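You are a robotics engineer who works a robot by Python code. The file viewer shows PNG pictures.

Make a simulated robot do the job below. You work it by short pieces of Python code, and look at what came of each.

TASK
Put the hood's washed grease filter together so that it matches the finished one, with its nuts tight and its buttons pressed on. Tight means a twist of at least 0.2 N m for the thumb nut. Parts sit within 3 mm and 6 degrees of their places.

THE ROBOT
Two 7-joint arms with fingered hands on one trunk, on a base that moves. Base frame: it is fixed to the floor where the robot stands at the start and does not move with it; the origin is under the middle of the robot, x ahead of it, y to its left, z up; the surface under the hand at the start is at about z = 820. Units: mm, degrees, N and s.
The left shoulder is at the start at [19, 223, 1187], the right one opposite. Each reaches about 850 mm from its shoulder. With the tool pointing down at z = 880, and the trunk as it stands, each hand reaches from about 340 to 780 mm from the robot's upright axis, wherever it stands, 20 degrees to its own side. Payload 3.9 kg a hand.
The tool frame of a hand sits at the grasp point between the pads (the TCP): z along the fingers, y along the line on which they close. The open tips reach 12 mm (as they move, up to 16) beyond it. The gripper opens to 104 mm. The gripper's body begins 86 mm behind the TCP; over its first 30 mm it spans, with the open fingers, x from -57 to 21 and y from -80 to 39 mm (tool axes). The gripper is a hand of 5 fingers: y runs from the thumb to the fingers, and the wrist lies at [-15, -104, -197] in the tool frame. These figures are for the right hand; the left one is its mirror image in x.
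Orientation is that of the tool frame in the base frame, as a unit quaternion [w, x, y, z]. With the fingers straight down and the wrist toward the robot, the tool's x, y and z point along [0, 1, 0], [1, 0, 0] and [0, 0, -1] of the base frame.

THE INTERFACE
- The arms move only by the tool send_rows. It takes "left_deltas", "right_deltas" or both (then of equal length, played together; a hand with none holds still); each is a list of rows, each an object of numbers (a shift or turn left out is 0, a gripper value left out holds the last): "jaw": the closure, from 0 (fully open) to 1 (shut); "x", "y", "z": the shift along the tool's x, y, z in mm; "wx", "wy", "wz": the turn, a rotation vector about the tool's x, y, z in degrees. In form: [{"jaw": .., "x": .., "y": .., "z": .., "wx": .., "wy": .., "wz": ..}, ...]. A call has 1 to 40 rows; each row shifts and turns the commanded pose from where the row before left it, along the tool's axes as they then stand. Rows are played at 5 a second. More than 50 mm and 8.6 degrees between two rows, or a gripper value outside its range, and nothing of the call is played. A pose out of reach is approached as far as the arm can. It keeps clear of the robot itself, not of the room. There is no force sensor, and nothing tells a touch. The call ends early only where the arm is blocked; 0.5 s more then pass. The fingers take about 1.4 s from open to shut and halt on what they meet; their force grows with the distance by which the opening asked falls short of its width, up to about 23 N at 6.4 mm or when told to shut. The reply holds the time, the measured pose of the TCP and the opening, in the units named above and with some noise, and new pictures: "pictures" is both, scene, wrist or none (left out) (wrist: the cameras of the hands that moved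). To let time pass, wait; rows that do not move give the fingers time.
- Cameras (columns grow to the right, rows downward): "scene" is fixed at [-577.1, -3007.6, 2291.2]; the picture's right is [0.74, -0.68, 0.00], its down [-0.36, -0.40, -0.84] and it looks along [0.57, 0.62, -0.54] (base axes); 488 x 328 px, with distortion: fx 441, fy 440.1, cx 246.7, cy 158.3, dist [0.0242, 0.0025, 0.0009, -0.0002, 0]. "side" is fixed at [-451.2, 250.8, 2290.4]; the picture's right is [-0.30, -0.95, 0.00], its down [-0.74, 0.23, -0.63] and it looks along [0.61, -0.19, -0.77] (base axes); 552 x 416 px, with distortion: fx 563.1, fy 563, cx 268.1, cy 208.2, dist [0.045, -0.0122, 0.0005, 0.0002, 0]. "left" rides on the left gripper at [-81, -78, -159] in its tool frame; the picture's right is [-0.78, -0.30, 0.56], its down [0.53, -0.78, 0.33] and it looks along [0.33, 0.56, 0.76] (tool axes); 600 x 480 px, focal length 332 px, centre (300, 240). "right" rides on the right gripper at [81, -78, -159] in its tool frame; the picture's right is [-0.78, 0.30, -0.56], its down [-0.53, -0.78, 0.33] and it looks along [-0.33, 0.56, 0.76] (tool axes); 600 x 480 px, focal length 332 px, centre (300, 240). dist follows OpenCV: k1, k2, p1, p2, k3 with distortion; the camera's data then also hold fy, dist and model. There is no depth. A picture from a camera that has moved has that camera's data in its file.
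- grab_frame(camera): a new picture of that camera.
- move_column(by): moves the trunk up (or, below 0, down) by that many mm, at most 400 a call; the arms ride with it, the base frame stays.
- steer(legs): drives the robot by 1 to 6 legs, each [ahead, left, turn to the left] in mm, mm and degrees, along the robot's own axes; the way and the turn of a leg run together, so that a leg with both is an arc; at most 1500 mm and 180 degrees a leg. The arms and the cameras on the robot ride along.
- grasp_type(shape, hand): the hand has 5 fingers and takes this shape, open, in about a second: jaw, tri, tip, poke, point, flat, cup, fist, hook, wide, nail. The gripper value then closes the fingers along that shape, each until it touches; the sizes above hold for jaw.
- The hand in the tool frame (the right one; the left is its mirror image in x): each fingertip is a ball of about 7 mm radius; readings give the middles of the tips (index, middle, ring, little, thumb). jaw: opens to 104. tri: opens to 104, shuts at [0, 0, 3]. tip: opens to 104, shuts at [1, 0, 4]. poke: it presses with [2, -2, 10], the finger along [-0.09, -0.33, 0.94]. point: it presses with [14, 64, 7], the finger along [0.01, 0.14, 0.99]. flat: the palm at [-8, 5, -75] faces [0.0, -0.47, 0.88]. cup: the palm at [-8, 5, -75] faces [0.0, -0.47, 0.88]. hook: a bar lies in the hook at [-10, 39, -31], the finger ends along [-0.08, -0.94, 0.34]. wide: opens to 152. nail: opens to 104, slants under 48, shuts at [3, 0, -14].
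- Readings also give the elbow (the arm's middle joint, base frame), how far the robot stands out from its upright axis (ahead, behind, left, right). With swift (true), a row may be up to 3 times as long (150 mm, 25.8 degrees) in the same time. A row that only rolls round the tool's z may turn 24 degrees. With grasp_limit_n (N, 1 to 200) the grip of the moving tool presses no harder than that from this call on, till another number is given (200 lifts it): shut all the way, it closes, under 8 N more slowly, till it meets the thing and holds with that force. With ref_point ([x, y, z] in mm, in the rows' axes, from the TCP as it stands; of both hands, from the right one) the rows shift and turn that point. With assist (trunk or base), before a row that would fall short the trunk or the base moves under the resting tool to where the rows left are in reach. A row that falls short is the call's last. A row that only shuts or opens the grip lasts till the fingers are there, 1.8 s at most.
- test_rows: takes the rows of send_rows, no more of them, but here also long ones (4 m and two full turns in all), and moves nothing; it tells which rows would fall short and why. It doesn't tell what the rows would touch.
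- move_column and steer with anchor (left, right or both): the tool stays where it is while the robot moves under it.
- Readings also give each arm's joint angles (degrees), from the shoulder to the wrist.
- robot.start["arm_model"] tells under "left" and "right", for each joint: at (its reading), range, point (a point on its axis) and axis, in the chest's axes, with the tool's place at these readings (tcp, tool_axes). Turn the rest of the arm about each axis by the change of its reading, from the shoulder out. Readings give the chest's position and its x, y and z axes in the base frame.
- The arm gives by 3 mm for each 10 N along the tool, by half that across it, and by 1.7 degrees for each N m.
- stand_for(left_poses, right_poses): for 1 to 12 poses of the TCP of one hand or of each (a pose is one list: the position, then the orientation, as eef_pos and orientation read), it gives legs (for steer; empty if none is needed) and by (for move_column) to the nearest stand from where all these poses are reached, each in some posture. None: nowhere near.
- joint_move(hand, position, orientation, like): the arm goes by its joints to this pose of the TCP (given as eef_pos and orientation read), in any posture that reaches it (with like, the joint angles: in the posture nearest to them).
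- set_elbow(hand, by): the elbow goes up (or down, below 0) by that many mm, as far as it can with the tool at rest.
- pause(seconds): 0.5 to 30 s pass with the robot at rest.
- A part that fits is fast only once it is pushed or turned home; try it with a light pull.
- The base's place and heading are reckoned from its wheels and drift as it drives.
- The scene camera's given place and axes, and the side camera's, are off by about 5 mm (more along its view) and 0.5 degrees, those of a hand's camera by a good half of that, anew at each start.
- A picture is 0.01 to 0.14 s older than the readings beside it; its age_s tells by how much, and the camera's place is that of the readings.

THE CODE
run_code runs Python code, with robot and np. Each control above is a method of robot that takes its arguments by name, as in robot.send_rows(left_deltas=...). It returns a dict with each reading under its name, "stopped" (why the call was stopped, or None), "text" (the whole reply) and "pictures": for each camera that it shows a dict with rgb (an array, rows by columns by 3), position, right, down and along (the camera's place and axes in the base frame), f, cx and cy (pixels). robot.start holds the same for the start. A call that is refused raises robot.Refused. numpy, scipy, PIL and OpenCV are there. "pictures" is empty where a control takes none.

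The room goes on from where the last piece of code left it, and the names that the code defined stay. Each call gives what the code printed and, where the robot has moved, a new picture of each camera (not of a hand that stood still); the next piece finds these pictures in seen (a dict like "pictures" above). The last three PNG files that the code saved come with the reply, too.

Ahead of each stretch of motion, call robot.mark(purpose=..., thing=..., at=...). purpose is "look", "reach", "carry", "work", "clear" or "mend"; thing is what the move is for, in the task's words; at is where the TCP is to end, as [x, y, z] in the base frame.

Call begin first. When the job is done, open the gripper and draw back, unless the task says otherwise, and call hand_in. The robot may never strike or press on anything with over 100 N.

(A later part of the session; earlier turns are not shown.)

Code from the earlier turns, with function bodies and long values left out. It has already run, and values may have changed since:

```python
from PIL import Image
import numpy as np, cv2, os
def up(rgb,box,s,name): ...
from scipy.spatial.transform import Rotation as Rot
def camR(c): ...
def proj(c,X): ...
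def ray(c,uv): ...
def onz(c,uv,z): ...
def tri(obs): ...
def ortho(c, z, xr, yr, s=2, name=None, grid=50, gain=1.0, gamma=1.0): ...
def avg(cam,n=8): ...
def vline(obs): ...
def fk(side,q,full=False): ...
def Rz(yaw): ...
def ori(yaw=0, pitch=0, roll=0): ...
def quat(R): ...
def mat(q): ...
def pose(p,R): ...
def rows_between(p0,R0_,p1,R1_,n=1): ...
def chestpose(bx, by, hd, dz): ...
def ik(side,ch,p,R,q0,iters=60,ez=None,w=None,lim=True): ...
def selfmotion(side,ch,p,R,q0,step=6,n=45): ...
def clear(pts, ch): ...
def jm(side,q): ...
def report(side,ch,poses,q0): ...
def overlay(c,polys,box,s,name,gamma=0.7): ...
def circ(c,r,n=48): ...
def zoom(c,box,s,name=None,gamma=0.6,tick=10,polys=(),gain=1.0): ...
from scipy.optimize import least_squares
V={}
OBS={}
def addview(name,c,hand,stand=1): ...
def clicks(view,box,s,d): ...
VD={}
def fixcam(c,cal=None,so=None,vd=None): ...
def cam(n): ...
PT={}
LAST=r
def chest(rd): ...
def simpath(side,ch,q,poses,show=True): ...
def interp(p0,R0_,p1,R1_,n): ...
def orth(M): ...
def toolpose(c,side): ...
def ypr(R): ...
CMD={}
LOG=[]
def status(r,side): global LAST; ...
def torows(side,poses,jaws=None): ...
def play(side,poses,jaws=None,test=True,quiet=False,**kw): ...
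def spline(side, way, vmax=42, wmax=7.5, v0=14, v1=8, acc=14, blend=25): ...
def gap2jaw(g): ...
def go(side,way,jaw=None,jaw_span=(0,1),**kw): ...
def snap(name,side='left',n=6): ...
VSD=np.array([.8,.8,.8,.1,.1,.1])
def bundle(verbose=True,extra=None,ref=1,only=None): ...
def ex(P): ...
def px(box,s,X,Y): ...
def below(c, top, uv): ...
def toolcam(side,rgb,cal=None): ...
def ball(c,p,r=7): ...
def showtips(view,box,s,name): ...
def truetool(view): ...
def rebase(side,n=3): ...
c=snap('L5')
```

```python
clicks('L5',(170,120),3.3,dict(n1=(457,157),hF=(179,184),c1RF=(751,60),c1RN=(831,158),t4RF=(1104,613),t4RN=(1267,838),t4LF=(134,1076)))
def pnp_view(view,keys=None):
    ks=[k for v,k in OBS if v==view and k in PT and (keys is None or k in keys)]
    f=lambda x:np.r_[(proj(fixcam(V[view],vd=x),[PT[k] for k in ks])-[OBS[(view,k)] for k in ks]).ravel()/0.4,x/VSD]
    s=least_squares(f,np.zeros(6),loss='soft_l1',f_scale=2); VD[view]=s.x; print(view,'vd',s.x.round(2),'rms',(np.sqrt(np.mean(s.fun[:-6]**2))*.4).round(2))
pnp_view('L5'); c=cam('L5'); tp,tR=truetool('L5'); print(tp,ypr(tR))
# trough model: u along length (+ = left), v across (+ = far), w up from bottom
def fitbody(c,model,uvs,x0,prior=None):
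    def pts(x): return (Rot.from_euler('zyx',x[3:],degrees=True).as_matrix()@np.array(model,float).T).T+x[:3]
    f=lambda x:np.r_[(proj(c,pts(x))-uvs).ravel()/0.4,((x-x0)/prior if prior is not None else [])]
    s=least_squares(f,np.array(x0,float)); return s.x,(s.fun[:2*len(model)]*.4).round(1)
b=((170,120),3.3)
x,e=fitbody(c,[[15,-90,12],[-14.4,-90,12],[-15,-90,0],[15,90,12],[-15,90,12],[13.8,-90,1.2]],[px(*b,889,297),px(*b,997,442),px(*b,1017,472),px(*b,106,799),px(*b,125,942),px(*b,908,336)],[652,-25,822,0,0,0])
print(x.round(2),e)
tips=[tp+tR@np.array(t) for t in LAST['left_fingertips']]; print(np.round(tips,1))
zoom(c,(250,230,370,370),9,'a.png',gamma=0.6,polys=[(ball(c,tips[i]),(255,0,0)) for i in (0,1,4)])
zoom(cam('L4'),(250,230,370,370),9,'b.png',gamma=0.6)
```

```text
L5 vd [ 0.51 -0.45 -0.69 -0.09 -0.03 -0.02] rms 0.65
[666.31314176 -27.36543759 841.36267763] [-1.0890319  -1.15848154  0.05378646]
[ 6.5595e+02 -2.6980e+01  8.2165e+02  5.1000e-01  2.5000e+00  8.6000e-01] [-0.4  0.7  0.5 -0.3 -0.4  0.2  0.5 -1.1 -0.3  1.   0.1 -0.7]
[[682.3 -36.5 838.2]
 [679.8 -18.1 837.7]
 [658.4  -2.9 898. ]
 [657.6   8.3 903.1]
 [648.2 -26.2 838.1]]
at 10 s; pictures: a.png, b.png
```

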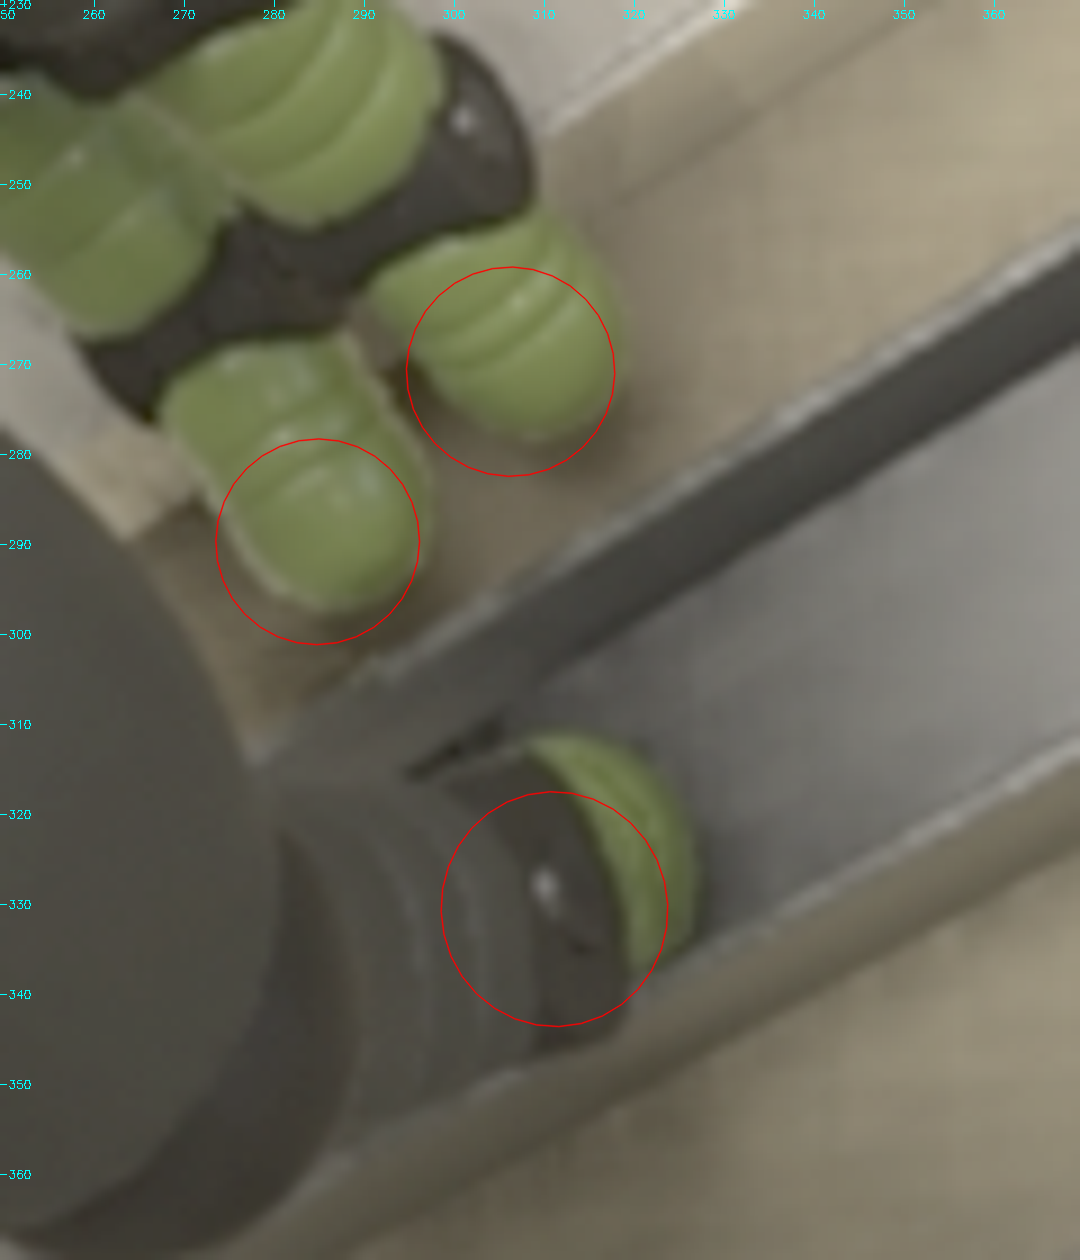

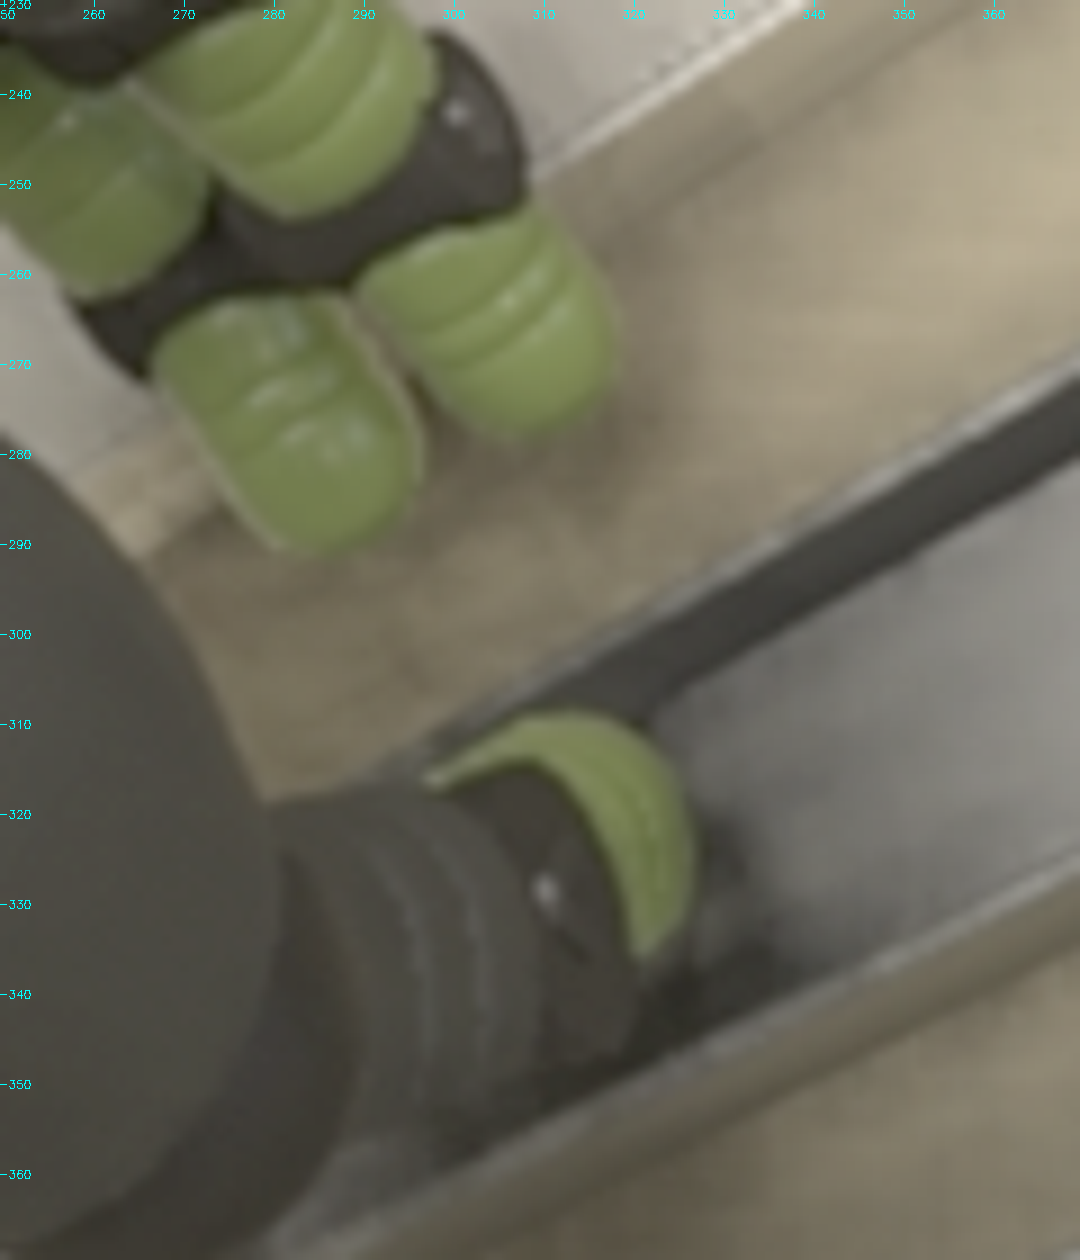

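```python
robot.mark(purpose='mend',thing='first lower baffle channel',at=[674.5,-26,849])
r=play('left',[([666.5,-25.5,842],ori(-1.15)),([667,-25.5,848],ori(-1.15)),([672,-26,850],ori(-1.0)),([674.5,-26,849],ori(-0.8))])
c=snap('L6'); zoom(c,(170,120,570,480),3.3,'a.png',gamma=0.7)
```

```text
t 11.0 stop None | cmd [674.5 -26.  849. ] [-0.8  0.   0. ] | cam-tcp [673.  -26.5 848.7] [-1.05 -0.1   0.04] | read [674.7, -24.8, 850.1] gap 16.0
   q [33.7, 26.4, -6.7, 82.9, 14.9, -77.6, 20.4] elbow [300.9, 93.8, 948.9] chest z 1186.6 tips [[-8.2, 14.0, 3.3], [8.9, 15.6, 3.6], [24.9, -6.8, -55.9], [36.2, -7.6, -61.4], [-0.8, -15.3, 1.9]]
   !! left joints allow a turn about the tool's z of [90.0, -100.0]
at 11 s; pictures: scene, left, side, a.png
```

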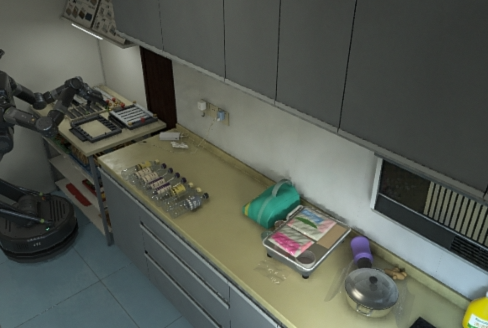

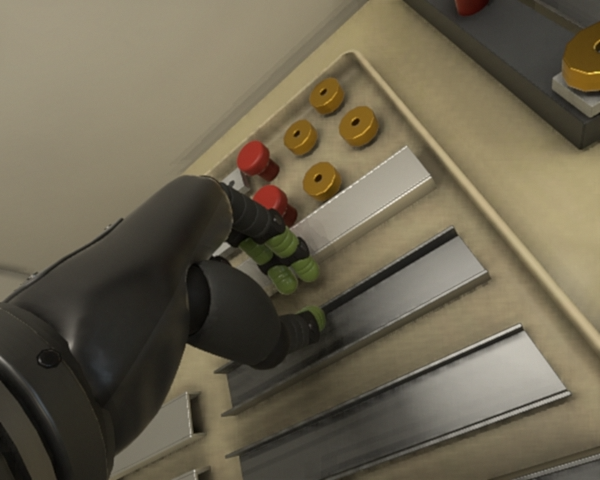

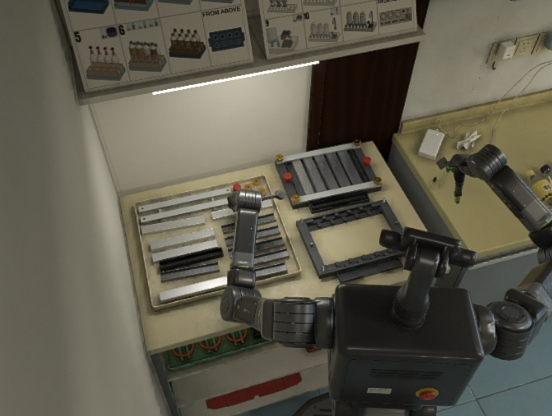

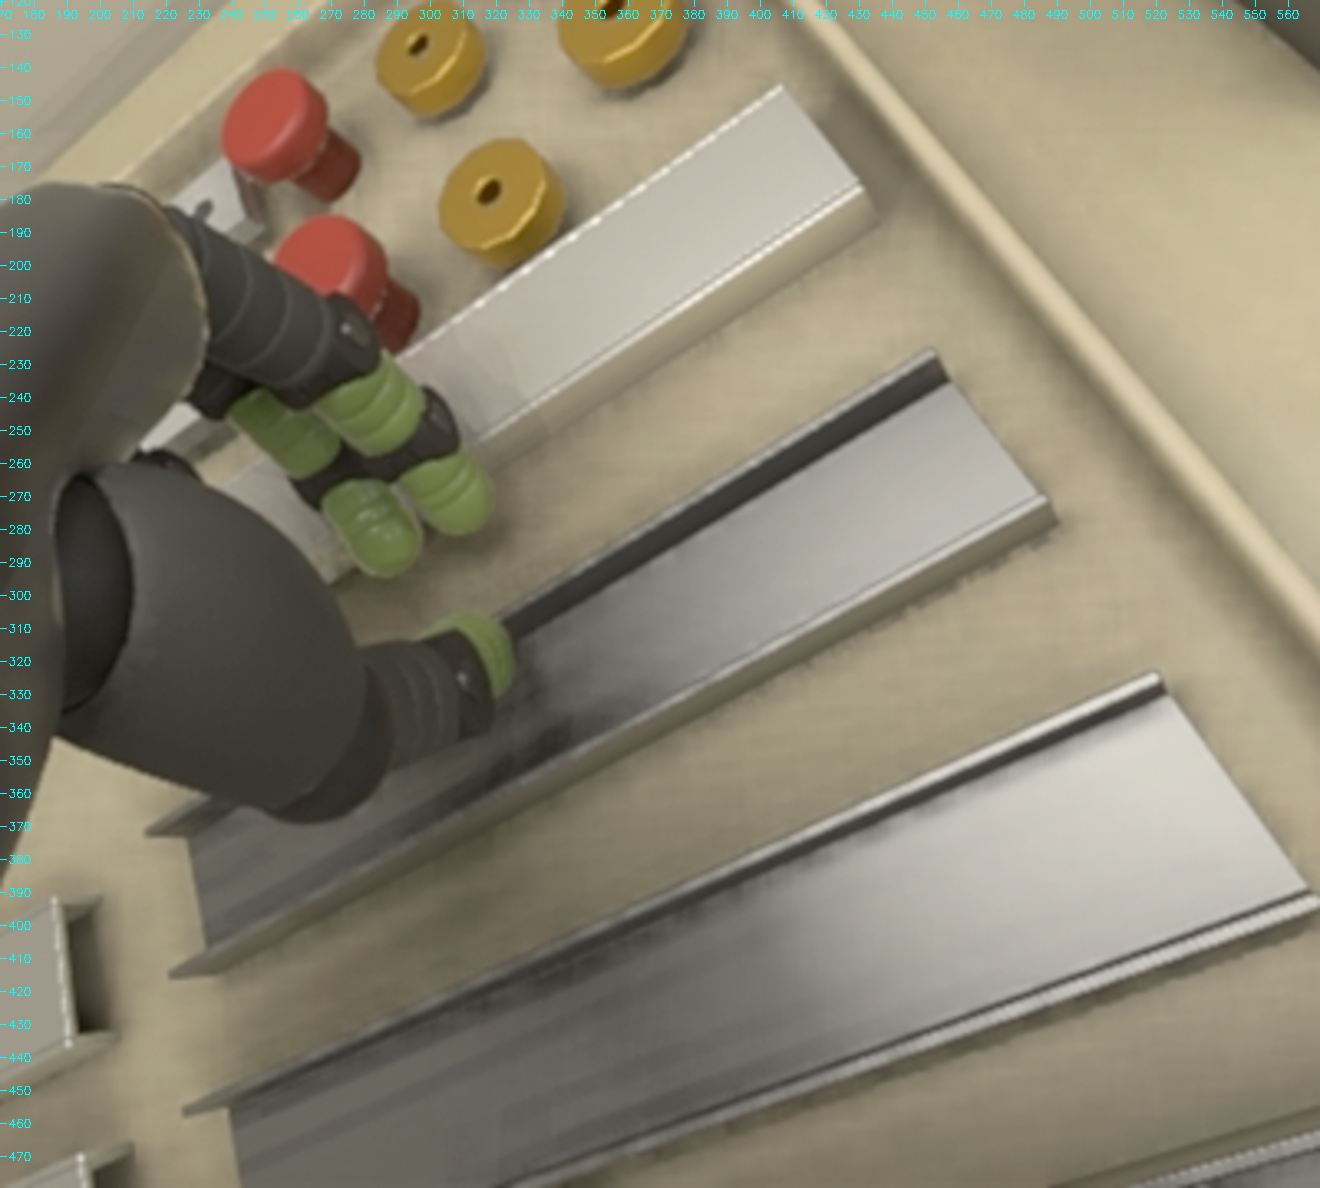

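```python
clicks('L6',(170,120),3.3,dict(n1=(489,190),n2=(418,44),c1RF=(780,84),c1RN=(864,187),t4RF=(1156,671),t4LF=(181,1110)))
pnp_view('L6'); c=cam('L6'); tp,tR=truetool('L6'); print(tp,ypr(tR))
b=((170,120),3.3)
TM=[[15,-90,12],[-15,-90,12],[-15,-90,0],[15,90,12],[-15,90,12],[13.8,-90,1.2],[13.8,90,1.2]]
x,e=fitbody(c,TM,[px(*b,932,348),px(*b,1046,499),px(*b,1061,522),px(*b,144,831),px(*b,169,978),px(*b,949,379),px(*b,187,837)],[652,-25,822,0,0,0],np.array([99,99,99,99,.3,.3]))
print(x.round(2),e)
x,e=fitbody(c,TM,[px(*b,932,348),px(*b,1046,499),px(*b,1061,522),px(*b,144,831),px(*b,169,978),px(*b,949,379),px(*b,187,837)],[652,-25,822,0,0,0])
print(x.round(2),e)
```

```text
L6 vd [ 0.06 -0.31  0.52 -0.06  0.15 -0.14] rms 2.35
[673.81906742 -26.20374529 848.73228729] [-1.13530245 -0.18296683  0.21965323]
[ 6.5607e+02 -2.6820e+01  8.2138e+02  2.0000e-01  5.7000e-01  3.6000e-01] [-0.6 -0.3  1.   0.7 -0.5  0.2  0.6 -0.7  0.5  0.7 -0.3 -0.7 -0.8 -0.2]
[ 6.5595e+02 -2.6840e+01  8.2113e+02  3.2000e-01  2.4200e+00  6.7000e-01] [-0.5 -0.1  0.7 -0.  -0.4  0.2  0.9 -0.8 -0.2  0.6 -0.  -0.  -0.6  0.2]
at 11 s; pictures: none, as the robot has not moved
```

```python
for v in ['L5','L6']:
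    for (vv,k),uv in OBS.items():
        if vv==v: print(v,k,(proj(cam(v),PT[k])[0]-uv).round(1))
```

```text
L5 n1 [-0.2 -0.3]
L5 hF [-0.2 -0. ]
L5 c1RF [-0.3 -0. ]
L5 c1RN [-0.   1.9]
L5 t4RF [-0.1 -0.8]
L5 t4RN [0.6 0.6]
L5 t4LF [ 0.1 -0.8]
L6 n1 [-0.9 -0.5]
L6 n2 [-0.9 -0.6]
L6 c1RF [1.6 4.3]
L6 c1RN [1.8 6.1]
L6 t4RF [-0.2 -1.3]
L6 t4LF [-0.2 -0. ]
at 11 s; pictures: none, as the robot has not moved
```

```python
del OBS[('L6','c1RF')],OBS[('L6','c1RN')]
clicks('L6',(0,0),1,dict(n3=(358,123),n4=(324,93)));del OBS[('L6','n3')],OBS[('L6','n4')]
pnp_view('L6')
ims=[ortho(cam(v),834.5,(590,790),(-140,120),2.6,None,grid=20,gamma=0.8) for v in ['L2','L3','L5','L6']]
Image.fromarray(np.vstack([np.hstack(ims[:2]),np.hstack(ims[2:])])).save('a.png')
```

```text
L6 vd [-0.75 -0.75  0.19 -0.03  0.06  0.04] rms 0.09
at 11 s; pictures: a.png
```

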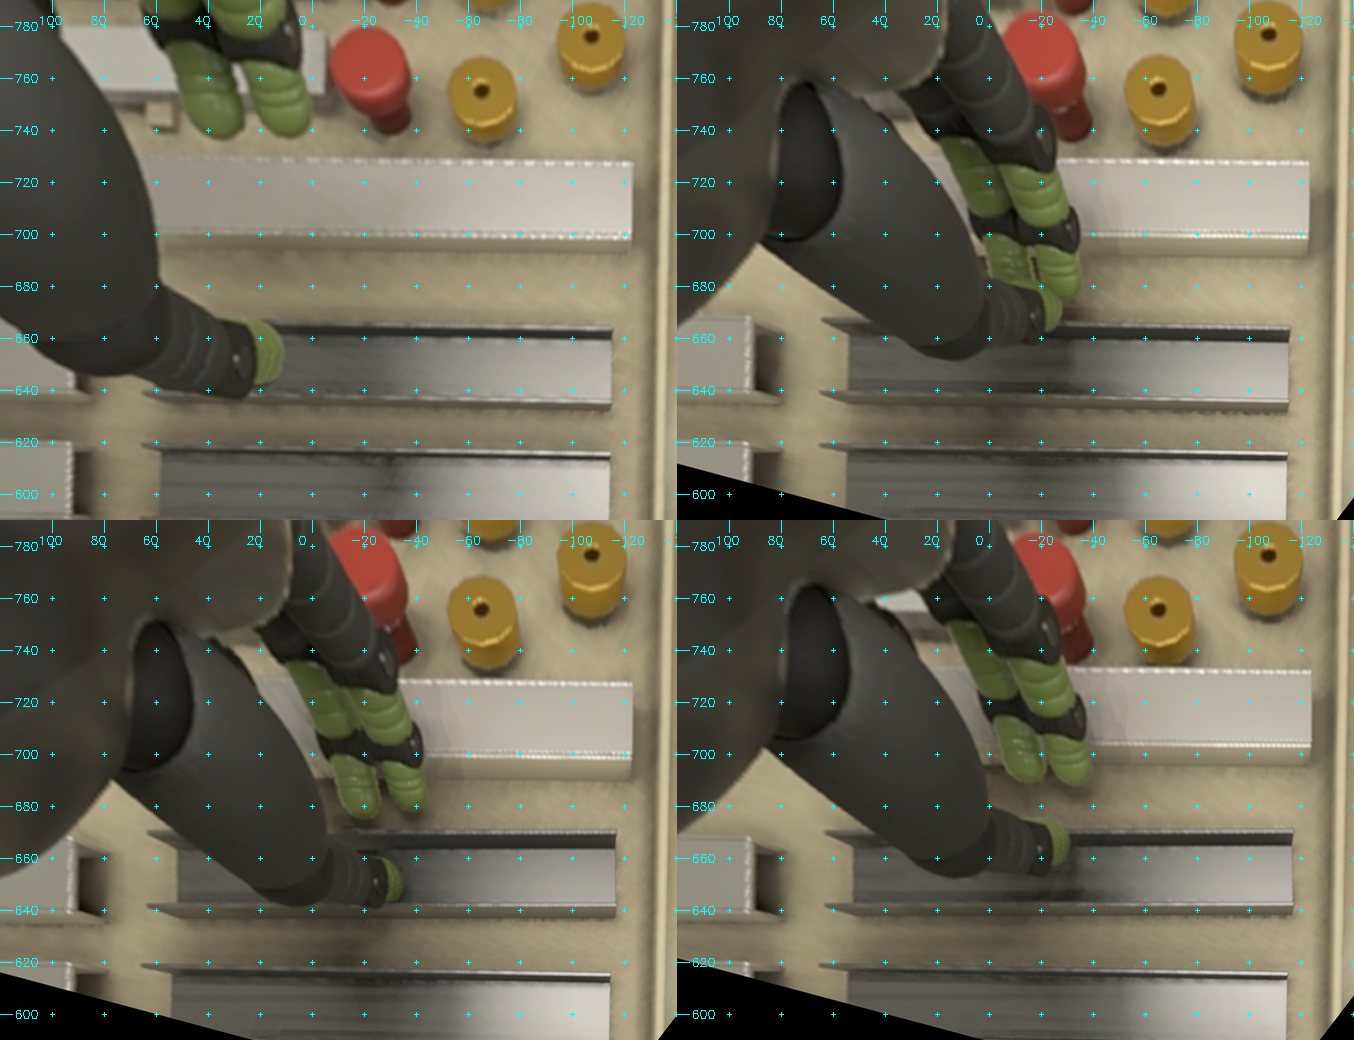

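```python
tc=toolcam('left',V['L5']['rgb'])
def onx(c,uv,x):
    d=ray(c,uv); p=np.asarray(c['position'],float); return p+d*(x-p[0])/d[0]
for x in (-14,-17,-20):
    print(x,'L5 DIP',onx(tc,(303,245),x).round(1),'PIP',onx(tc,(277.5,216.5),x).round(1),'| L3 DIP',onx(tc,(304.5,255),x).round(1),'PIP',onx(tc,(278,225),x).round(1),'| L2 DIP',onx(tc,(295,228.5),x).round(1),onx(tc,(269.5,204),x).round(1))
for x in (-7,-9,-11):
    print(x,'thumb IP L5',onx(tc,(312,330),x).round(1),'L3',onx(tc,(305.5,309),x).round(1),'L2',onx(tc,(320,354),x).round(1),'L0',onx(tc,(330,380),x).round(1))
s=avg('side',8); zoom(s,(190,170,310,290),9,'a.png')
s=avg('scene',8); zoom(s,(40,70,130,140),12,'b.png')
```

```text
-14 L5 DIP [-14.   31.3   0.9] PIP [-14.   44.6 -19.5] | L3 DIP [-14.   22.4  -2.4] PIP [-14.   36.4 -22.5] | L2 DIP [-14.   43.6  -1.6] [-14.   52.2 -24.1]
-17 L5 DIP [-17.   26.5  -6. ] PIP [-17.   39.2 -25.6] | L3 DIP [-17.   18.   -9.2] PIP [-17.   31.4 -28.5] | L2 DIP [-17.   38.2  -8.4] [-17.   46.5 -30. ]
-20 L5 DIP [-20.   21.7 -13. ] PIP [-20.   33.7 -31.7] | L3 DIP [-20.   13.6 -16. ] PIP [-20.   26.3 -34.4] | L2 DIP [-20.   32.9 -15.3] [-20.   40.8 -35.8]
-7 thumb IP L5 [ -7.  -23.5 -11.1] L3 [ -7.  -11.5 -10.4] L2 [ -7.  -36.1 -11.3] L0 [ -7.  -48.6 -10.2]
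-9 thumb IP L5 [ -9. -25. -15.] L3 [ -9.  -13.3 -14.3] L2 [ -9.  -37.2 -15.2] L0 [ -9.  -49.4 -14.2]
-11 thumb IP L5 [-11.  -26.5 -18.9] L3 [-11.  -15.1 -18.2] L2 [-11.  -38.4 -19.1] L0 [-11.  -50.2 -18.1]
at 11 s; pictures: a.png, b.png
```

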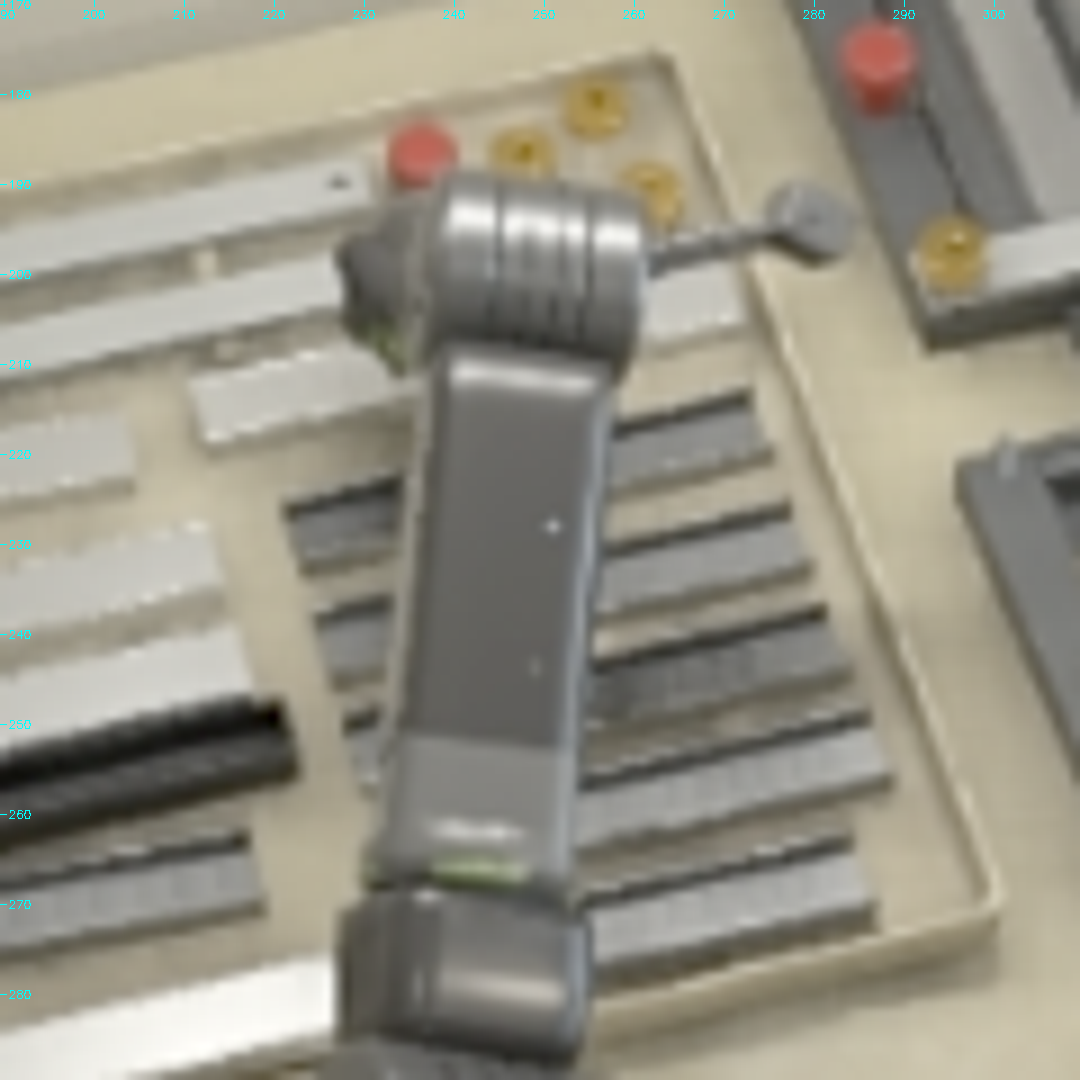

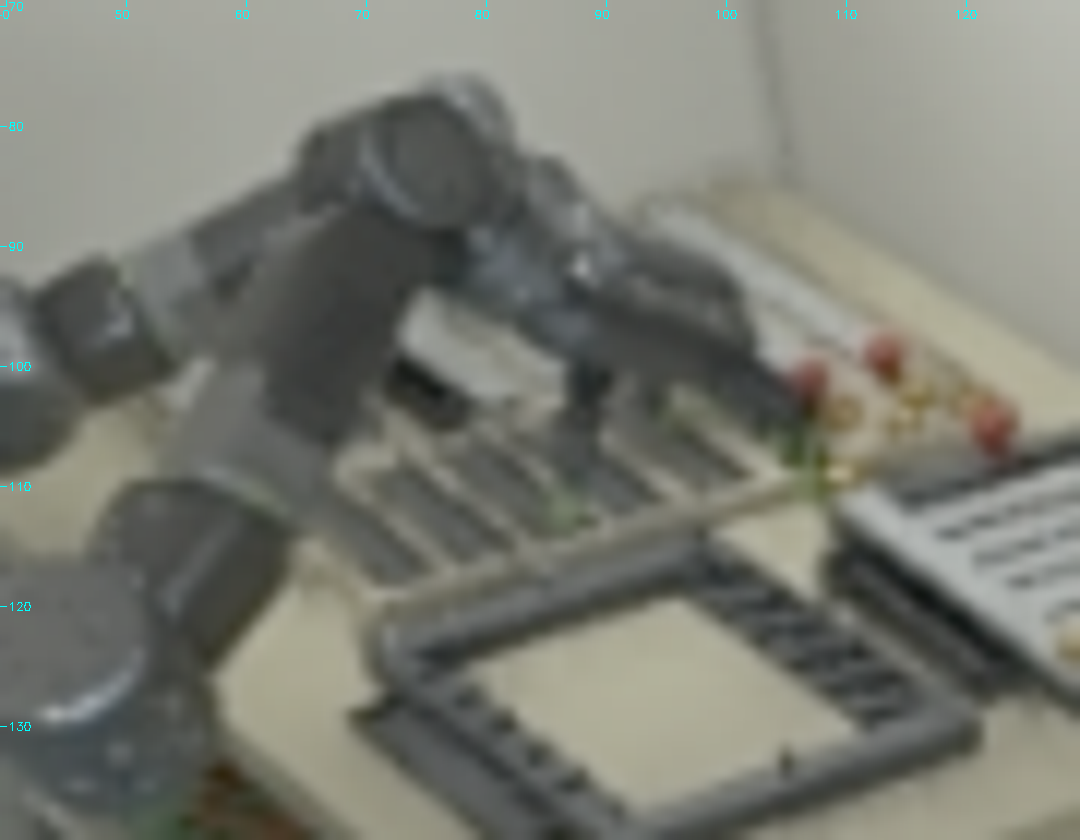

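```python
robot.mark(purpose='reach',thing='first lower baffle channel',at=[670.5,-26.5,839])
r=play('left',[([671.5,-26.5,847],ori(-0.3)),([670.5,-26.5,843],ori(0.1)),([670.5,-26.5,840.5],ori(0.1)),([670.5,-26.5,839],ori(0.1))])
c=snap('L7'); zoom(c,(170,120,570,480),3.3,'a.png',gamma=0.7)
```

```text
t 12.0 stop None | cmd [670.5 -26.5 839. ] [0.1 0.  0. ] | cam-tcp [670.7 -26.5 841. ] [-0.03 -0.38 -0.02] | read [671.3, -26.2, 841.0] gap 15.3
   q [32.8, 25.9, -6.8, 82.9, 13.6, -76.9, 21.7] elbow [298.7, 95.6, 941.5] chest z 1188.6 tips [[-8.2, 14.0, 3.3], [9.1, 12.7, 3.9], [24.9, -6.8, -55.9], [36.2, -7.6, -61.4], [-0.8, -15.3, 1.9]]
   !! left joints allow a turn about the tool's z of [90.0, -100.0]
at 12 s; pictures: scene, left, side, a.png
```

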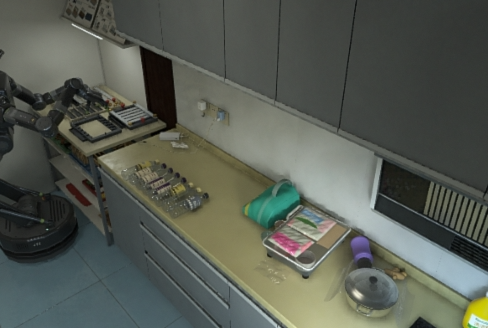

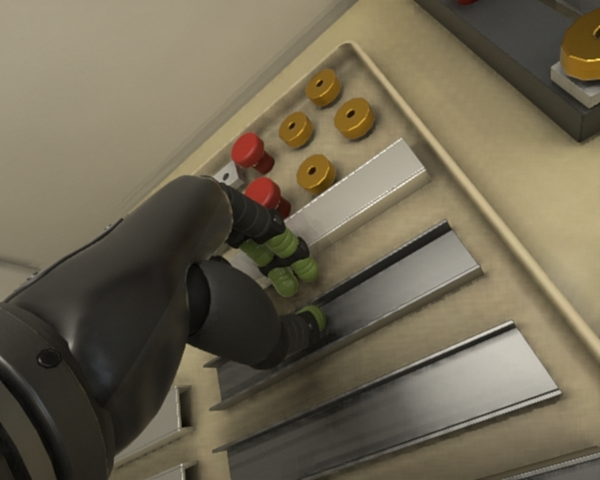

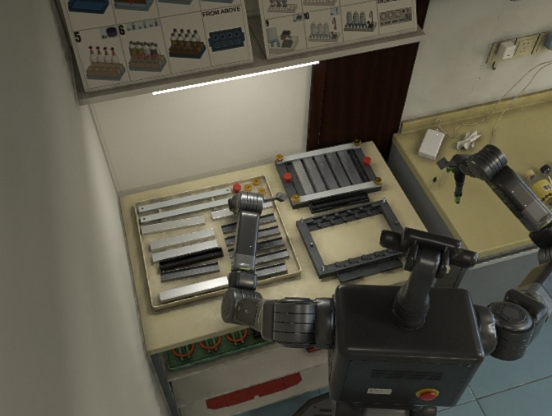

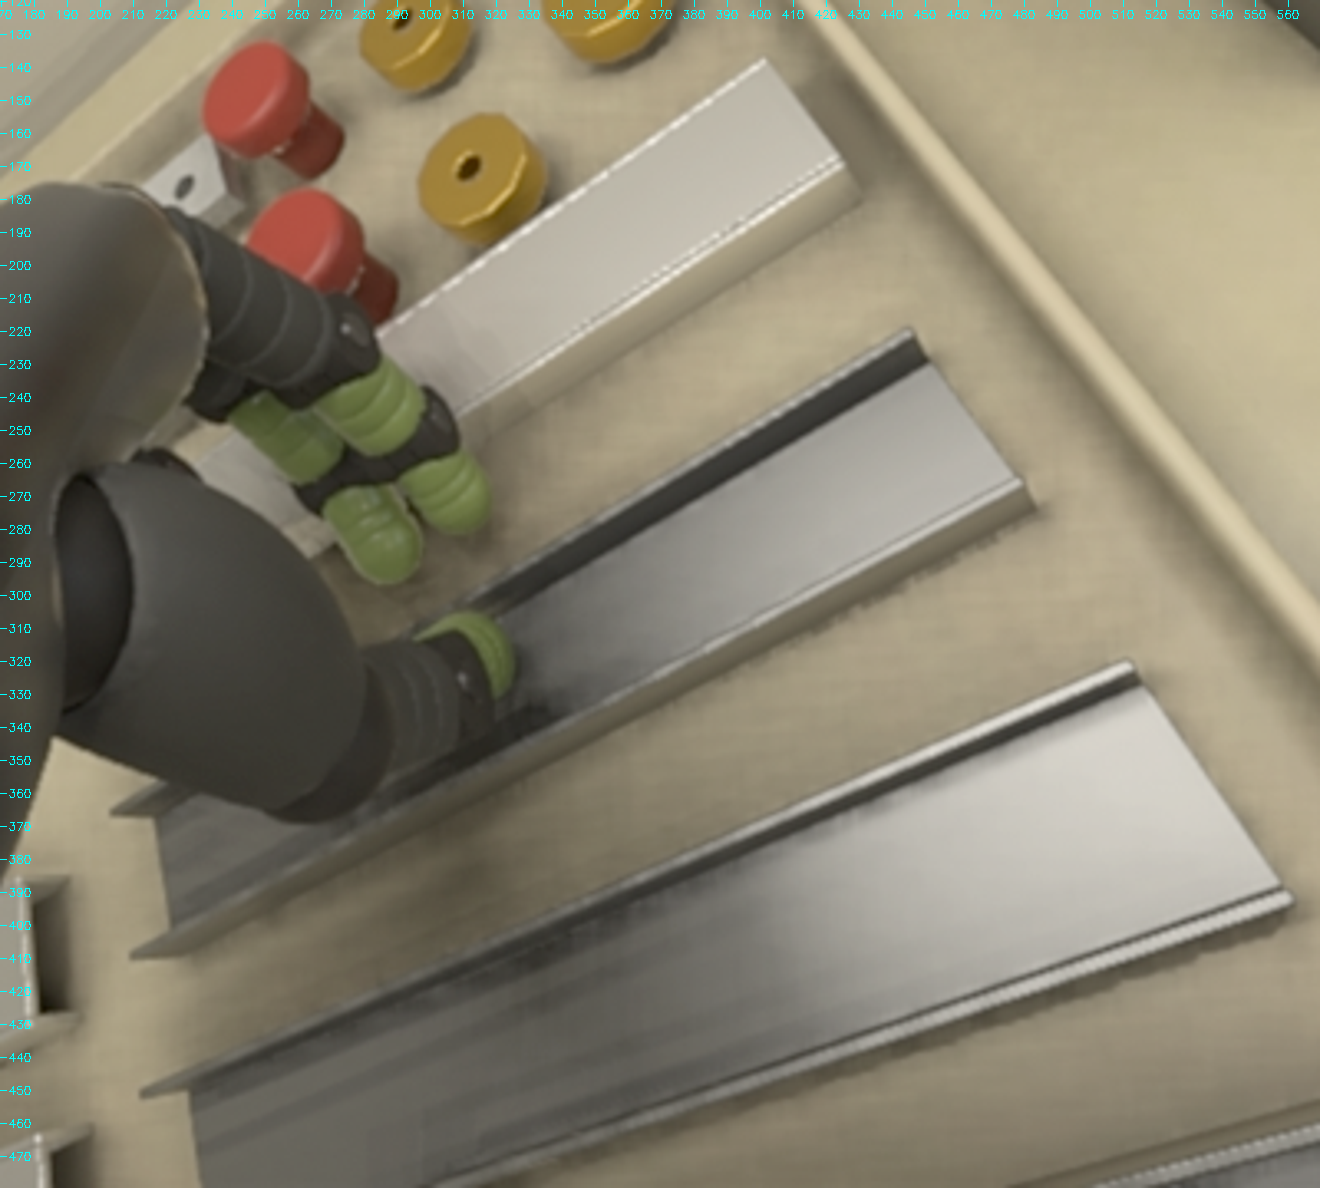

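```python
clicks('L7',(170,120),3.3,dict(n1=(468,166),hF=(184,184),t4RF=(1128,659),t4RN=(1292,893),t4LF=(139,1093)))
pnp_view('L7'); tp,tR=truetool('L7'); print(tp.round(1),ypr(tR).round(2))
tc=toolcam('left',V['L7']['rgb'])
g=[]
for x,col in [(9,(255,255,0))]:
    for y in range(0,61,10): g.append((np.array([[x,y,-40],[x,y,10]]),col))
    for z in range(-40,11,10): g.append((np.array([[x,0,z],[x,60,z]]),col if z else (255,0,0)))
zoom(tc,(220,190,340,320),9,'a.png',polys=g)
g=[]
for x,col in [(-8.2,(255,255,0))]:
    for y in range(0,61,10): g.append((np.array([[x,y,-40],[x,y,10]]),col))
    for z in range(-40,11,10): g.append((np.array([[x,0,z],[x,60,z]]),col if z else (255,0,0)))
zoom(tc,(220,190,340,320),9,'b.png',polys=g)
ims=[ortho(cam(v),834.5,(590,790),(-140,120),2.6,None,grid=20,gamma=0.8) for v in ['L6','L7']]
Image.fromarray(np.hstack(ims)).save('c.png')
```

```text
L7 vd [-0.12 -0.7  -1.13 -0.04 -0.07 -0.06] rms 0.49
[670.7 -27.3 842.1] [-0.12 -0.36 -0.05]
at 12 s; pictures: a.png, b.png, c.png
```

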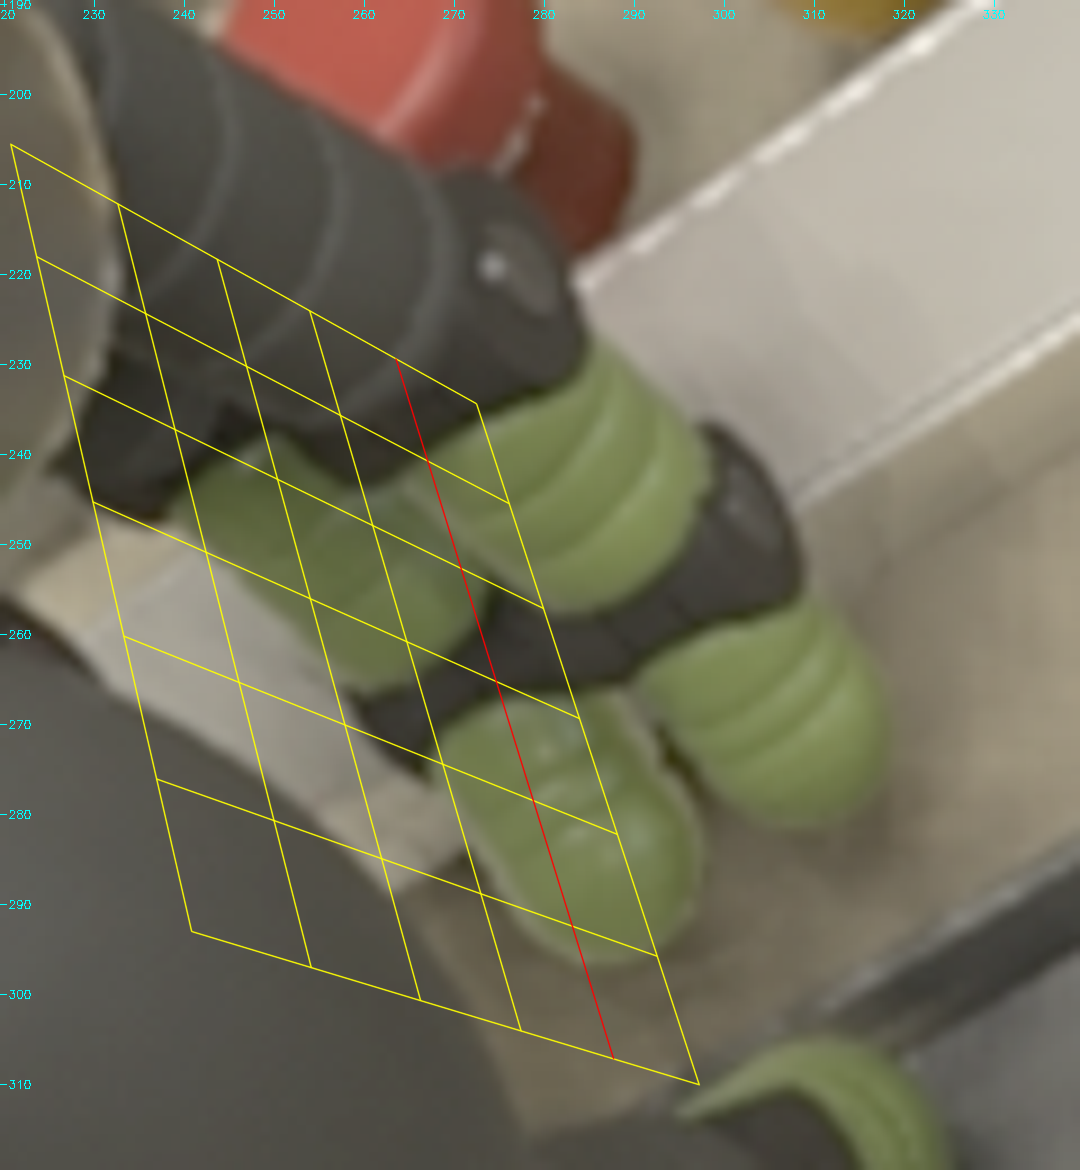

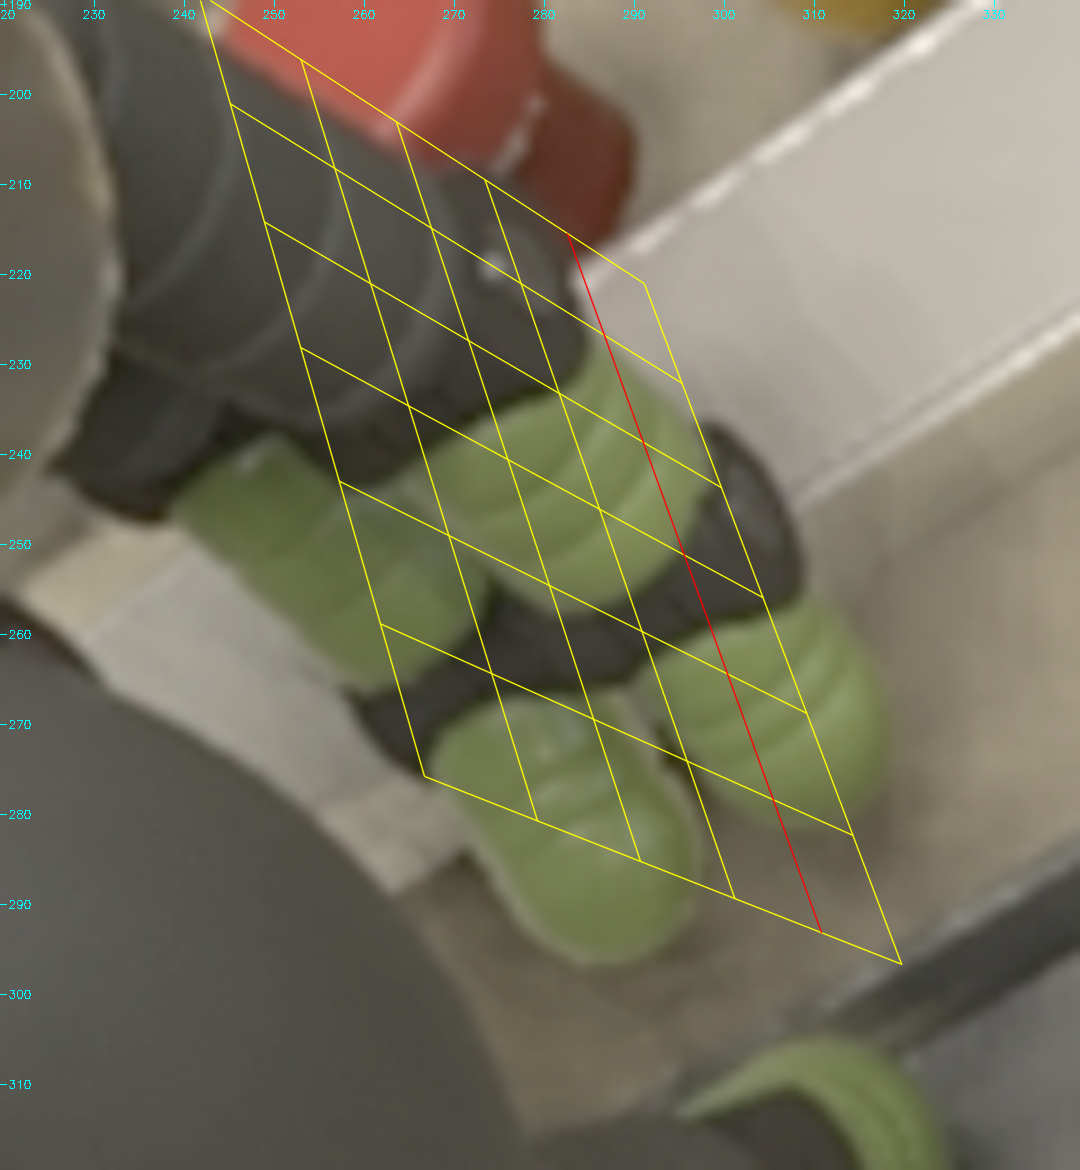

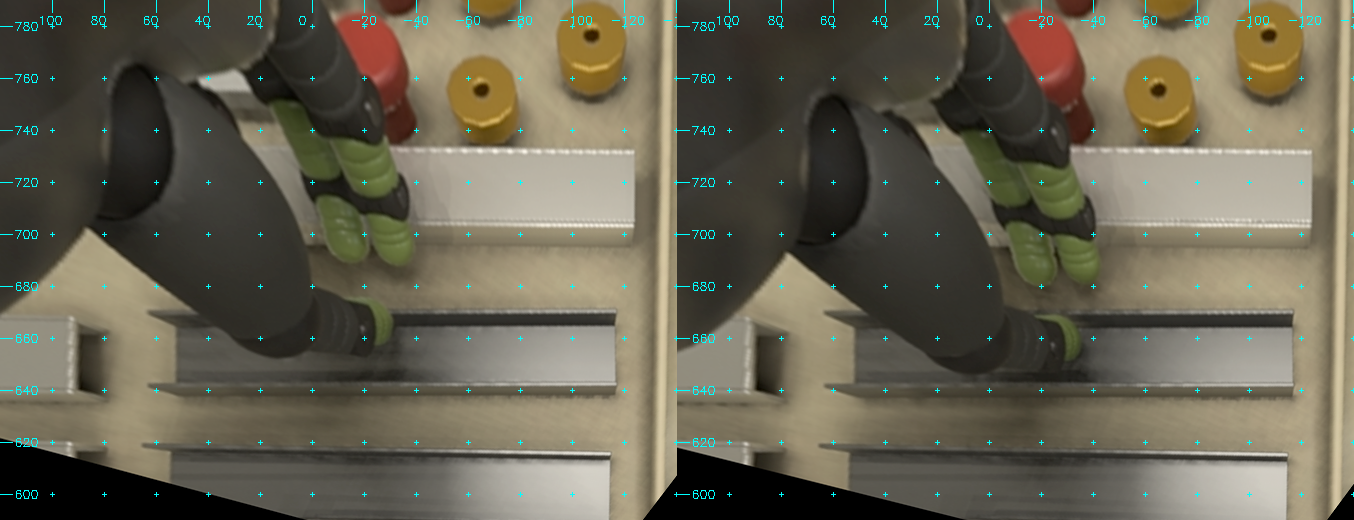

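```python
robot.mark(purpose='reach',thing='first lower baffle channel',at=[666,-26.5,835])
O=lambda p:ori(0.1,p)
r=play('left',[([670,-26.5,843],O(-1.5)),([668.5,-26.5,843],O(-3)),([667.5,-26.5,841.5],O(-4)),([667,-26.5,839],O(-4)),([666.5,-26.5,837],O(-4)),([666,-26.5,835],O(-4))],[gap2jaw(11.8)]+[None]*5)
c=snap('L8'); zoom(c,(170,120,570,480),3.3,'a.png',gamma=0.7)
```

```text
t 13.7 stop None | cmd [666.  -26.5 835. ] [ 0.1 -4.   0. ] | cam-tcp [664.8 -26.8 841.4] [ 0.05 -4.11  0.05] | read [665.5, -25.5, 840.7] gap 11.2
   q [29.2, 26.0, -6.2, 86.9, 11.7, -74.0, 23.4] elbow [278.9, 100.9, 934.4] chest z 1188.2 tips [[-8.8, 13.8, 3.9], [9.8, 13.2, 4.1], [24.9, -7.1, -54.7], [37.8, -7.7, -61.6], [0.0, -13.3, 3.4]]
   !! left joints allow a turn about the tool's z of [110.0, -110.0]
at 14 s; pictures: scene, left, side, a.png
```

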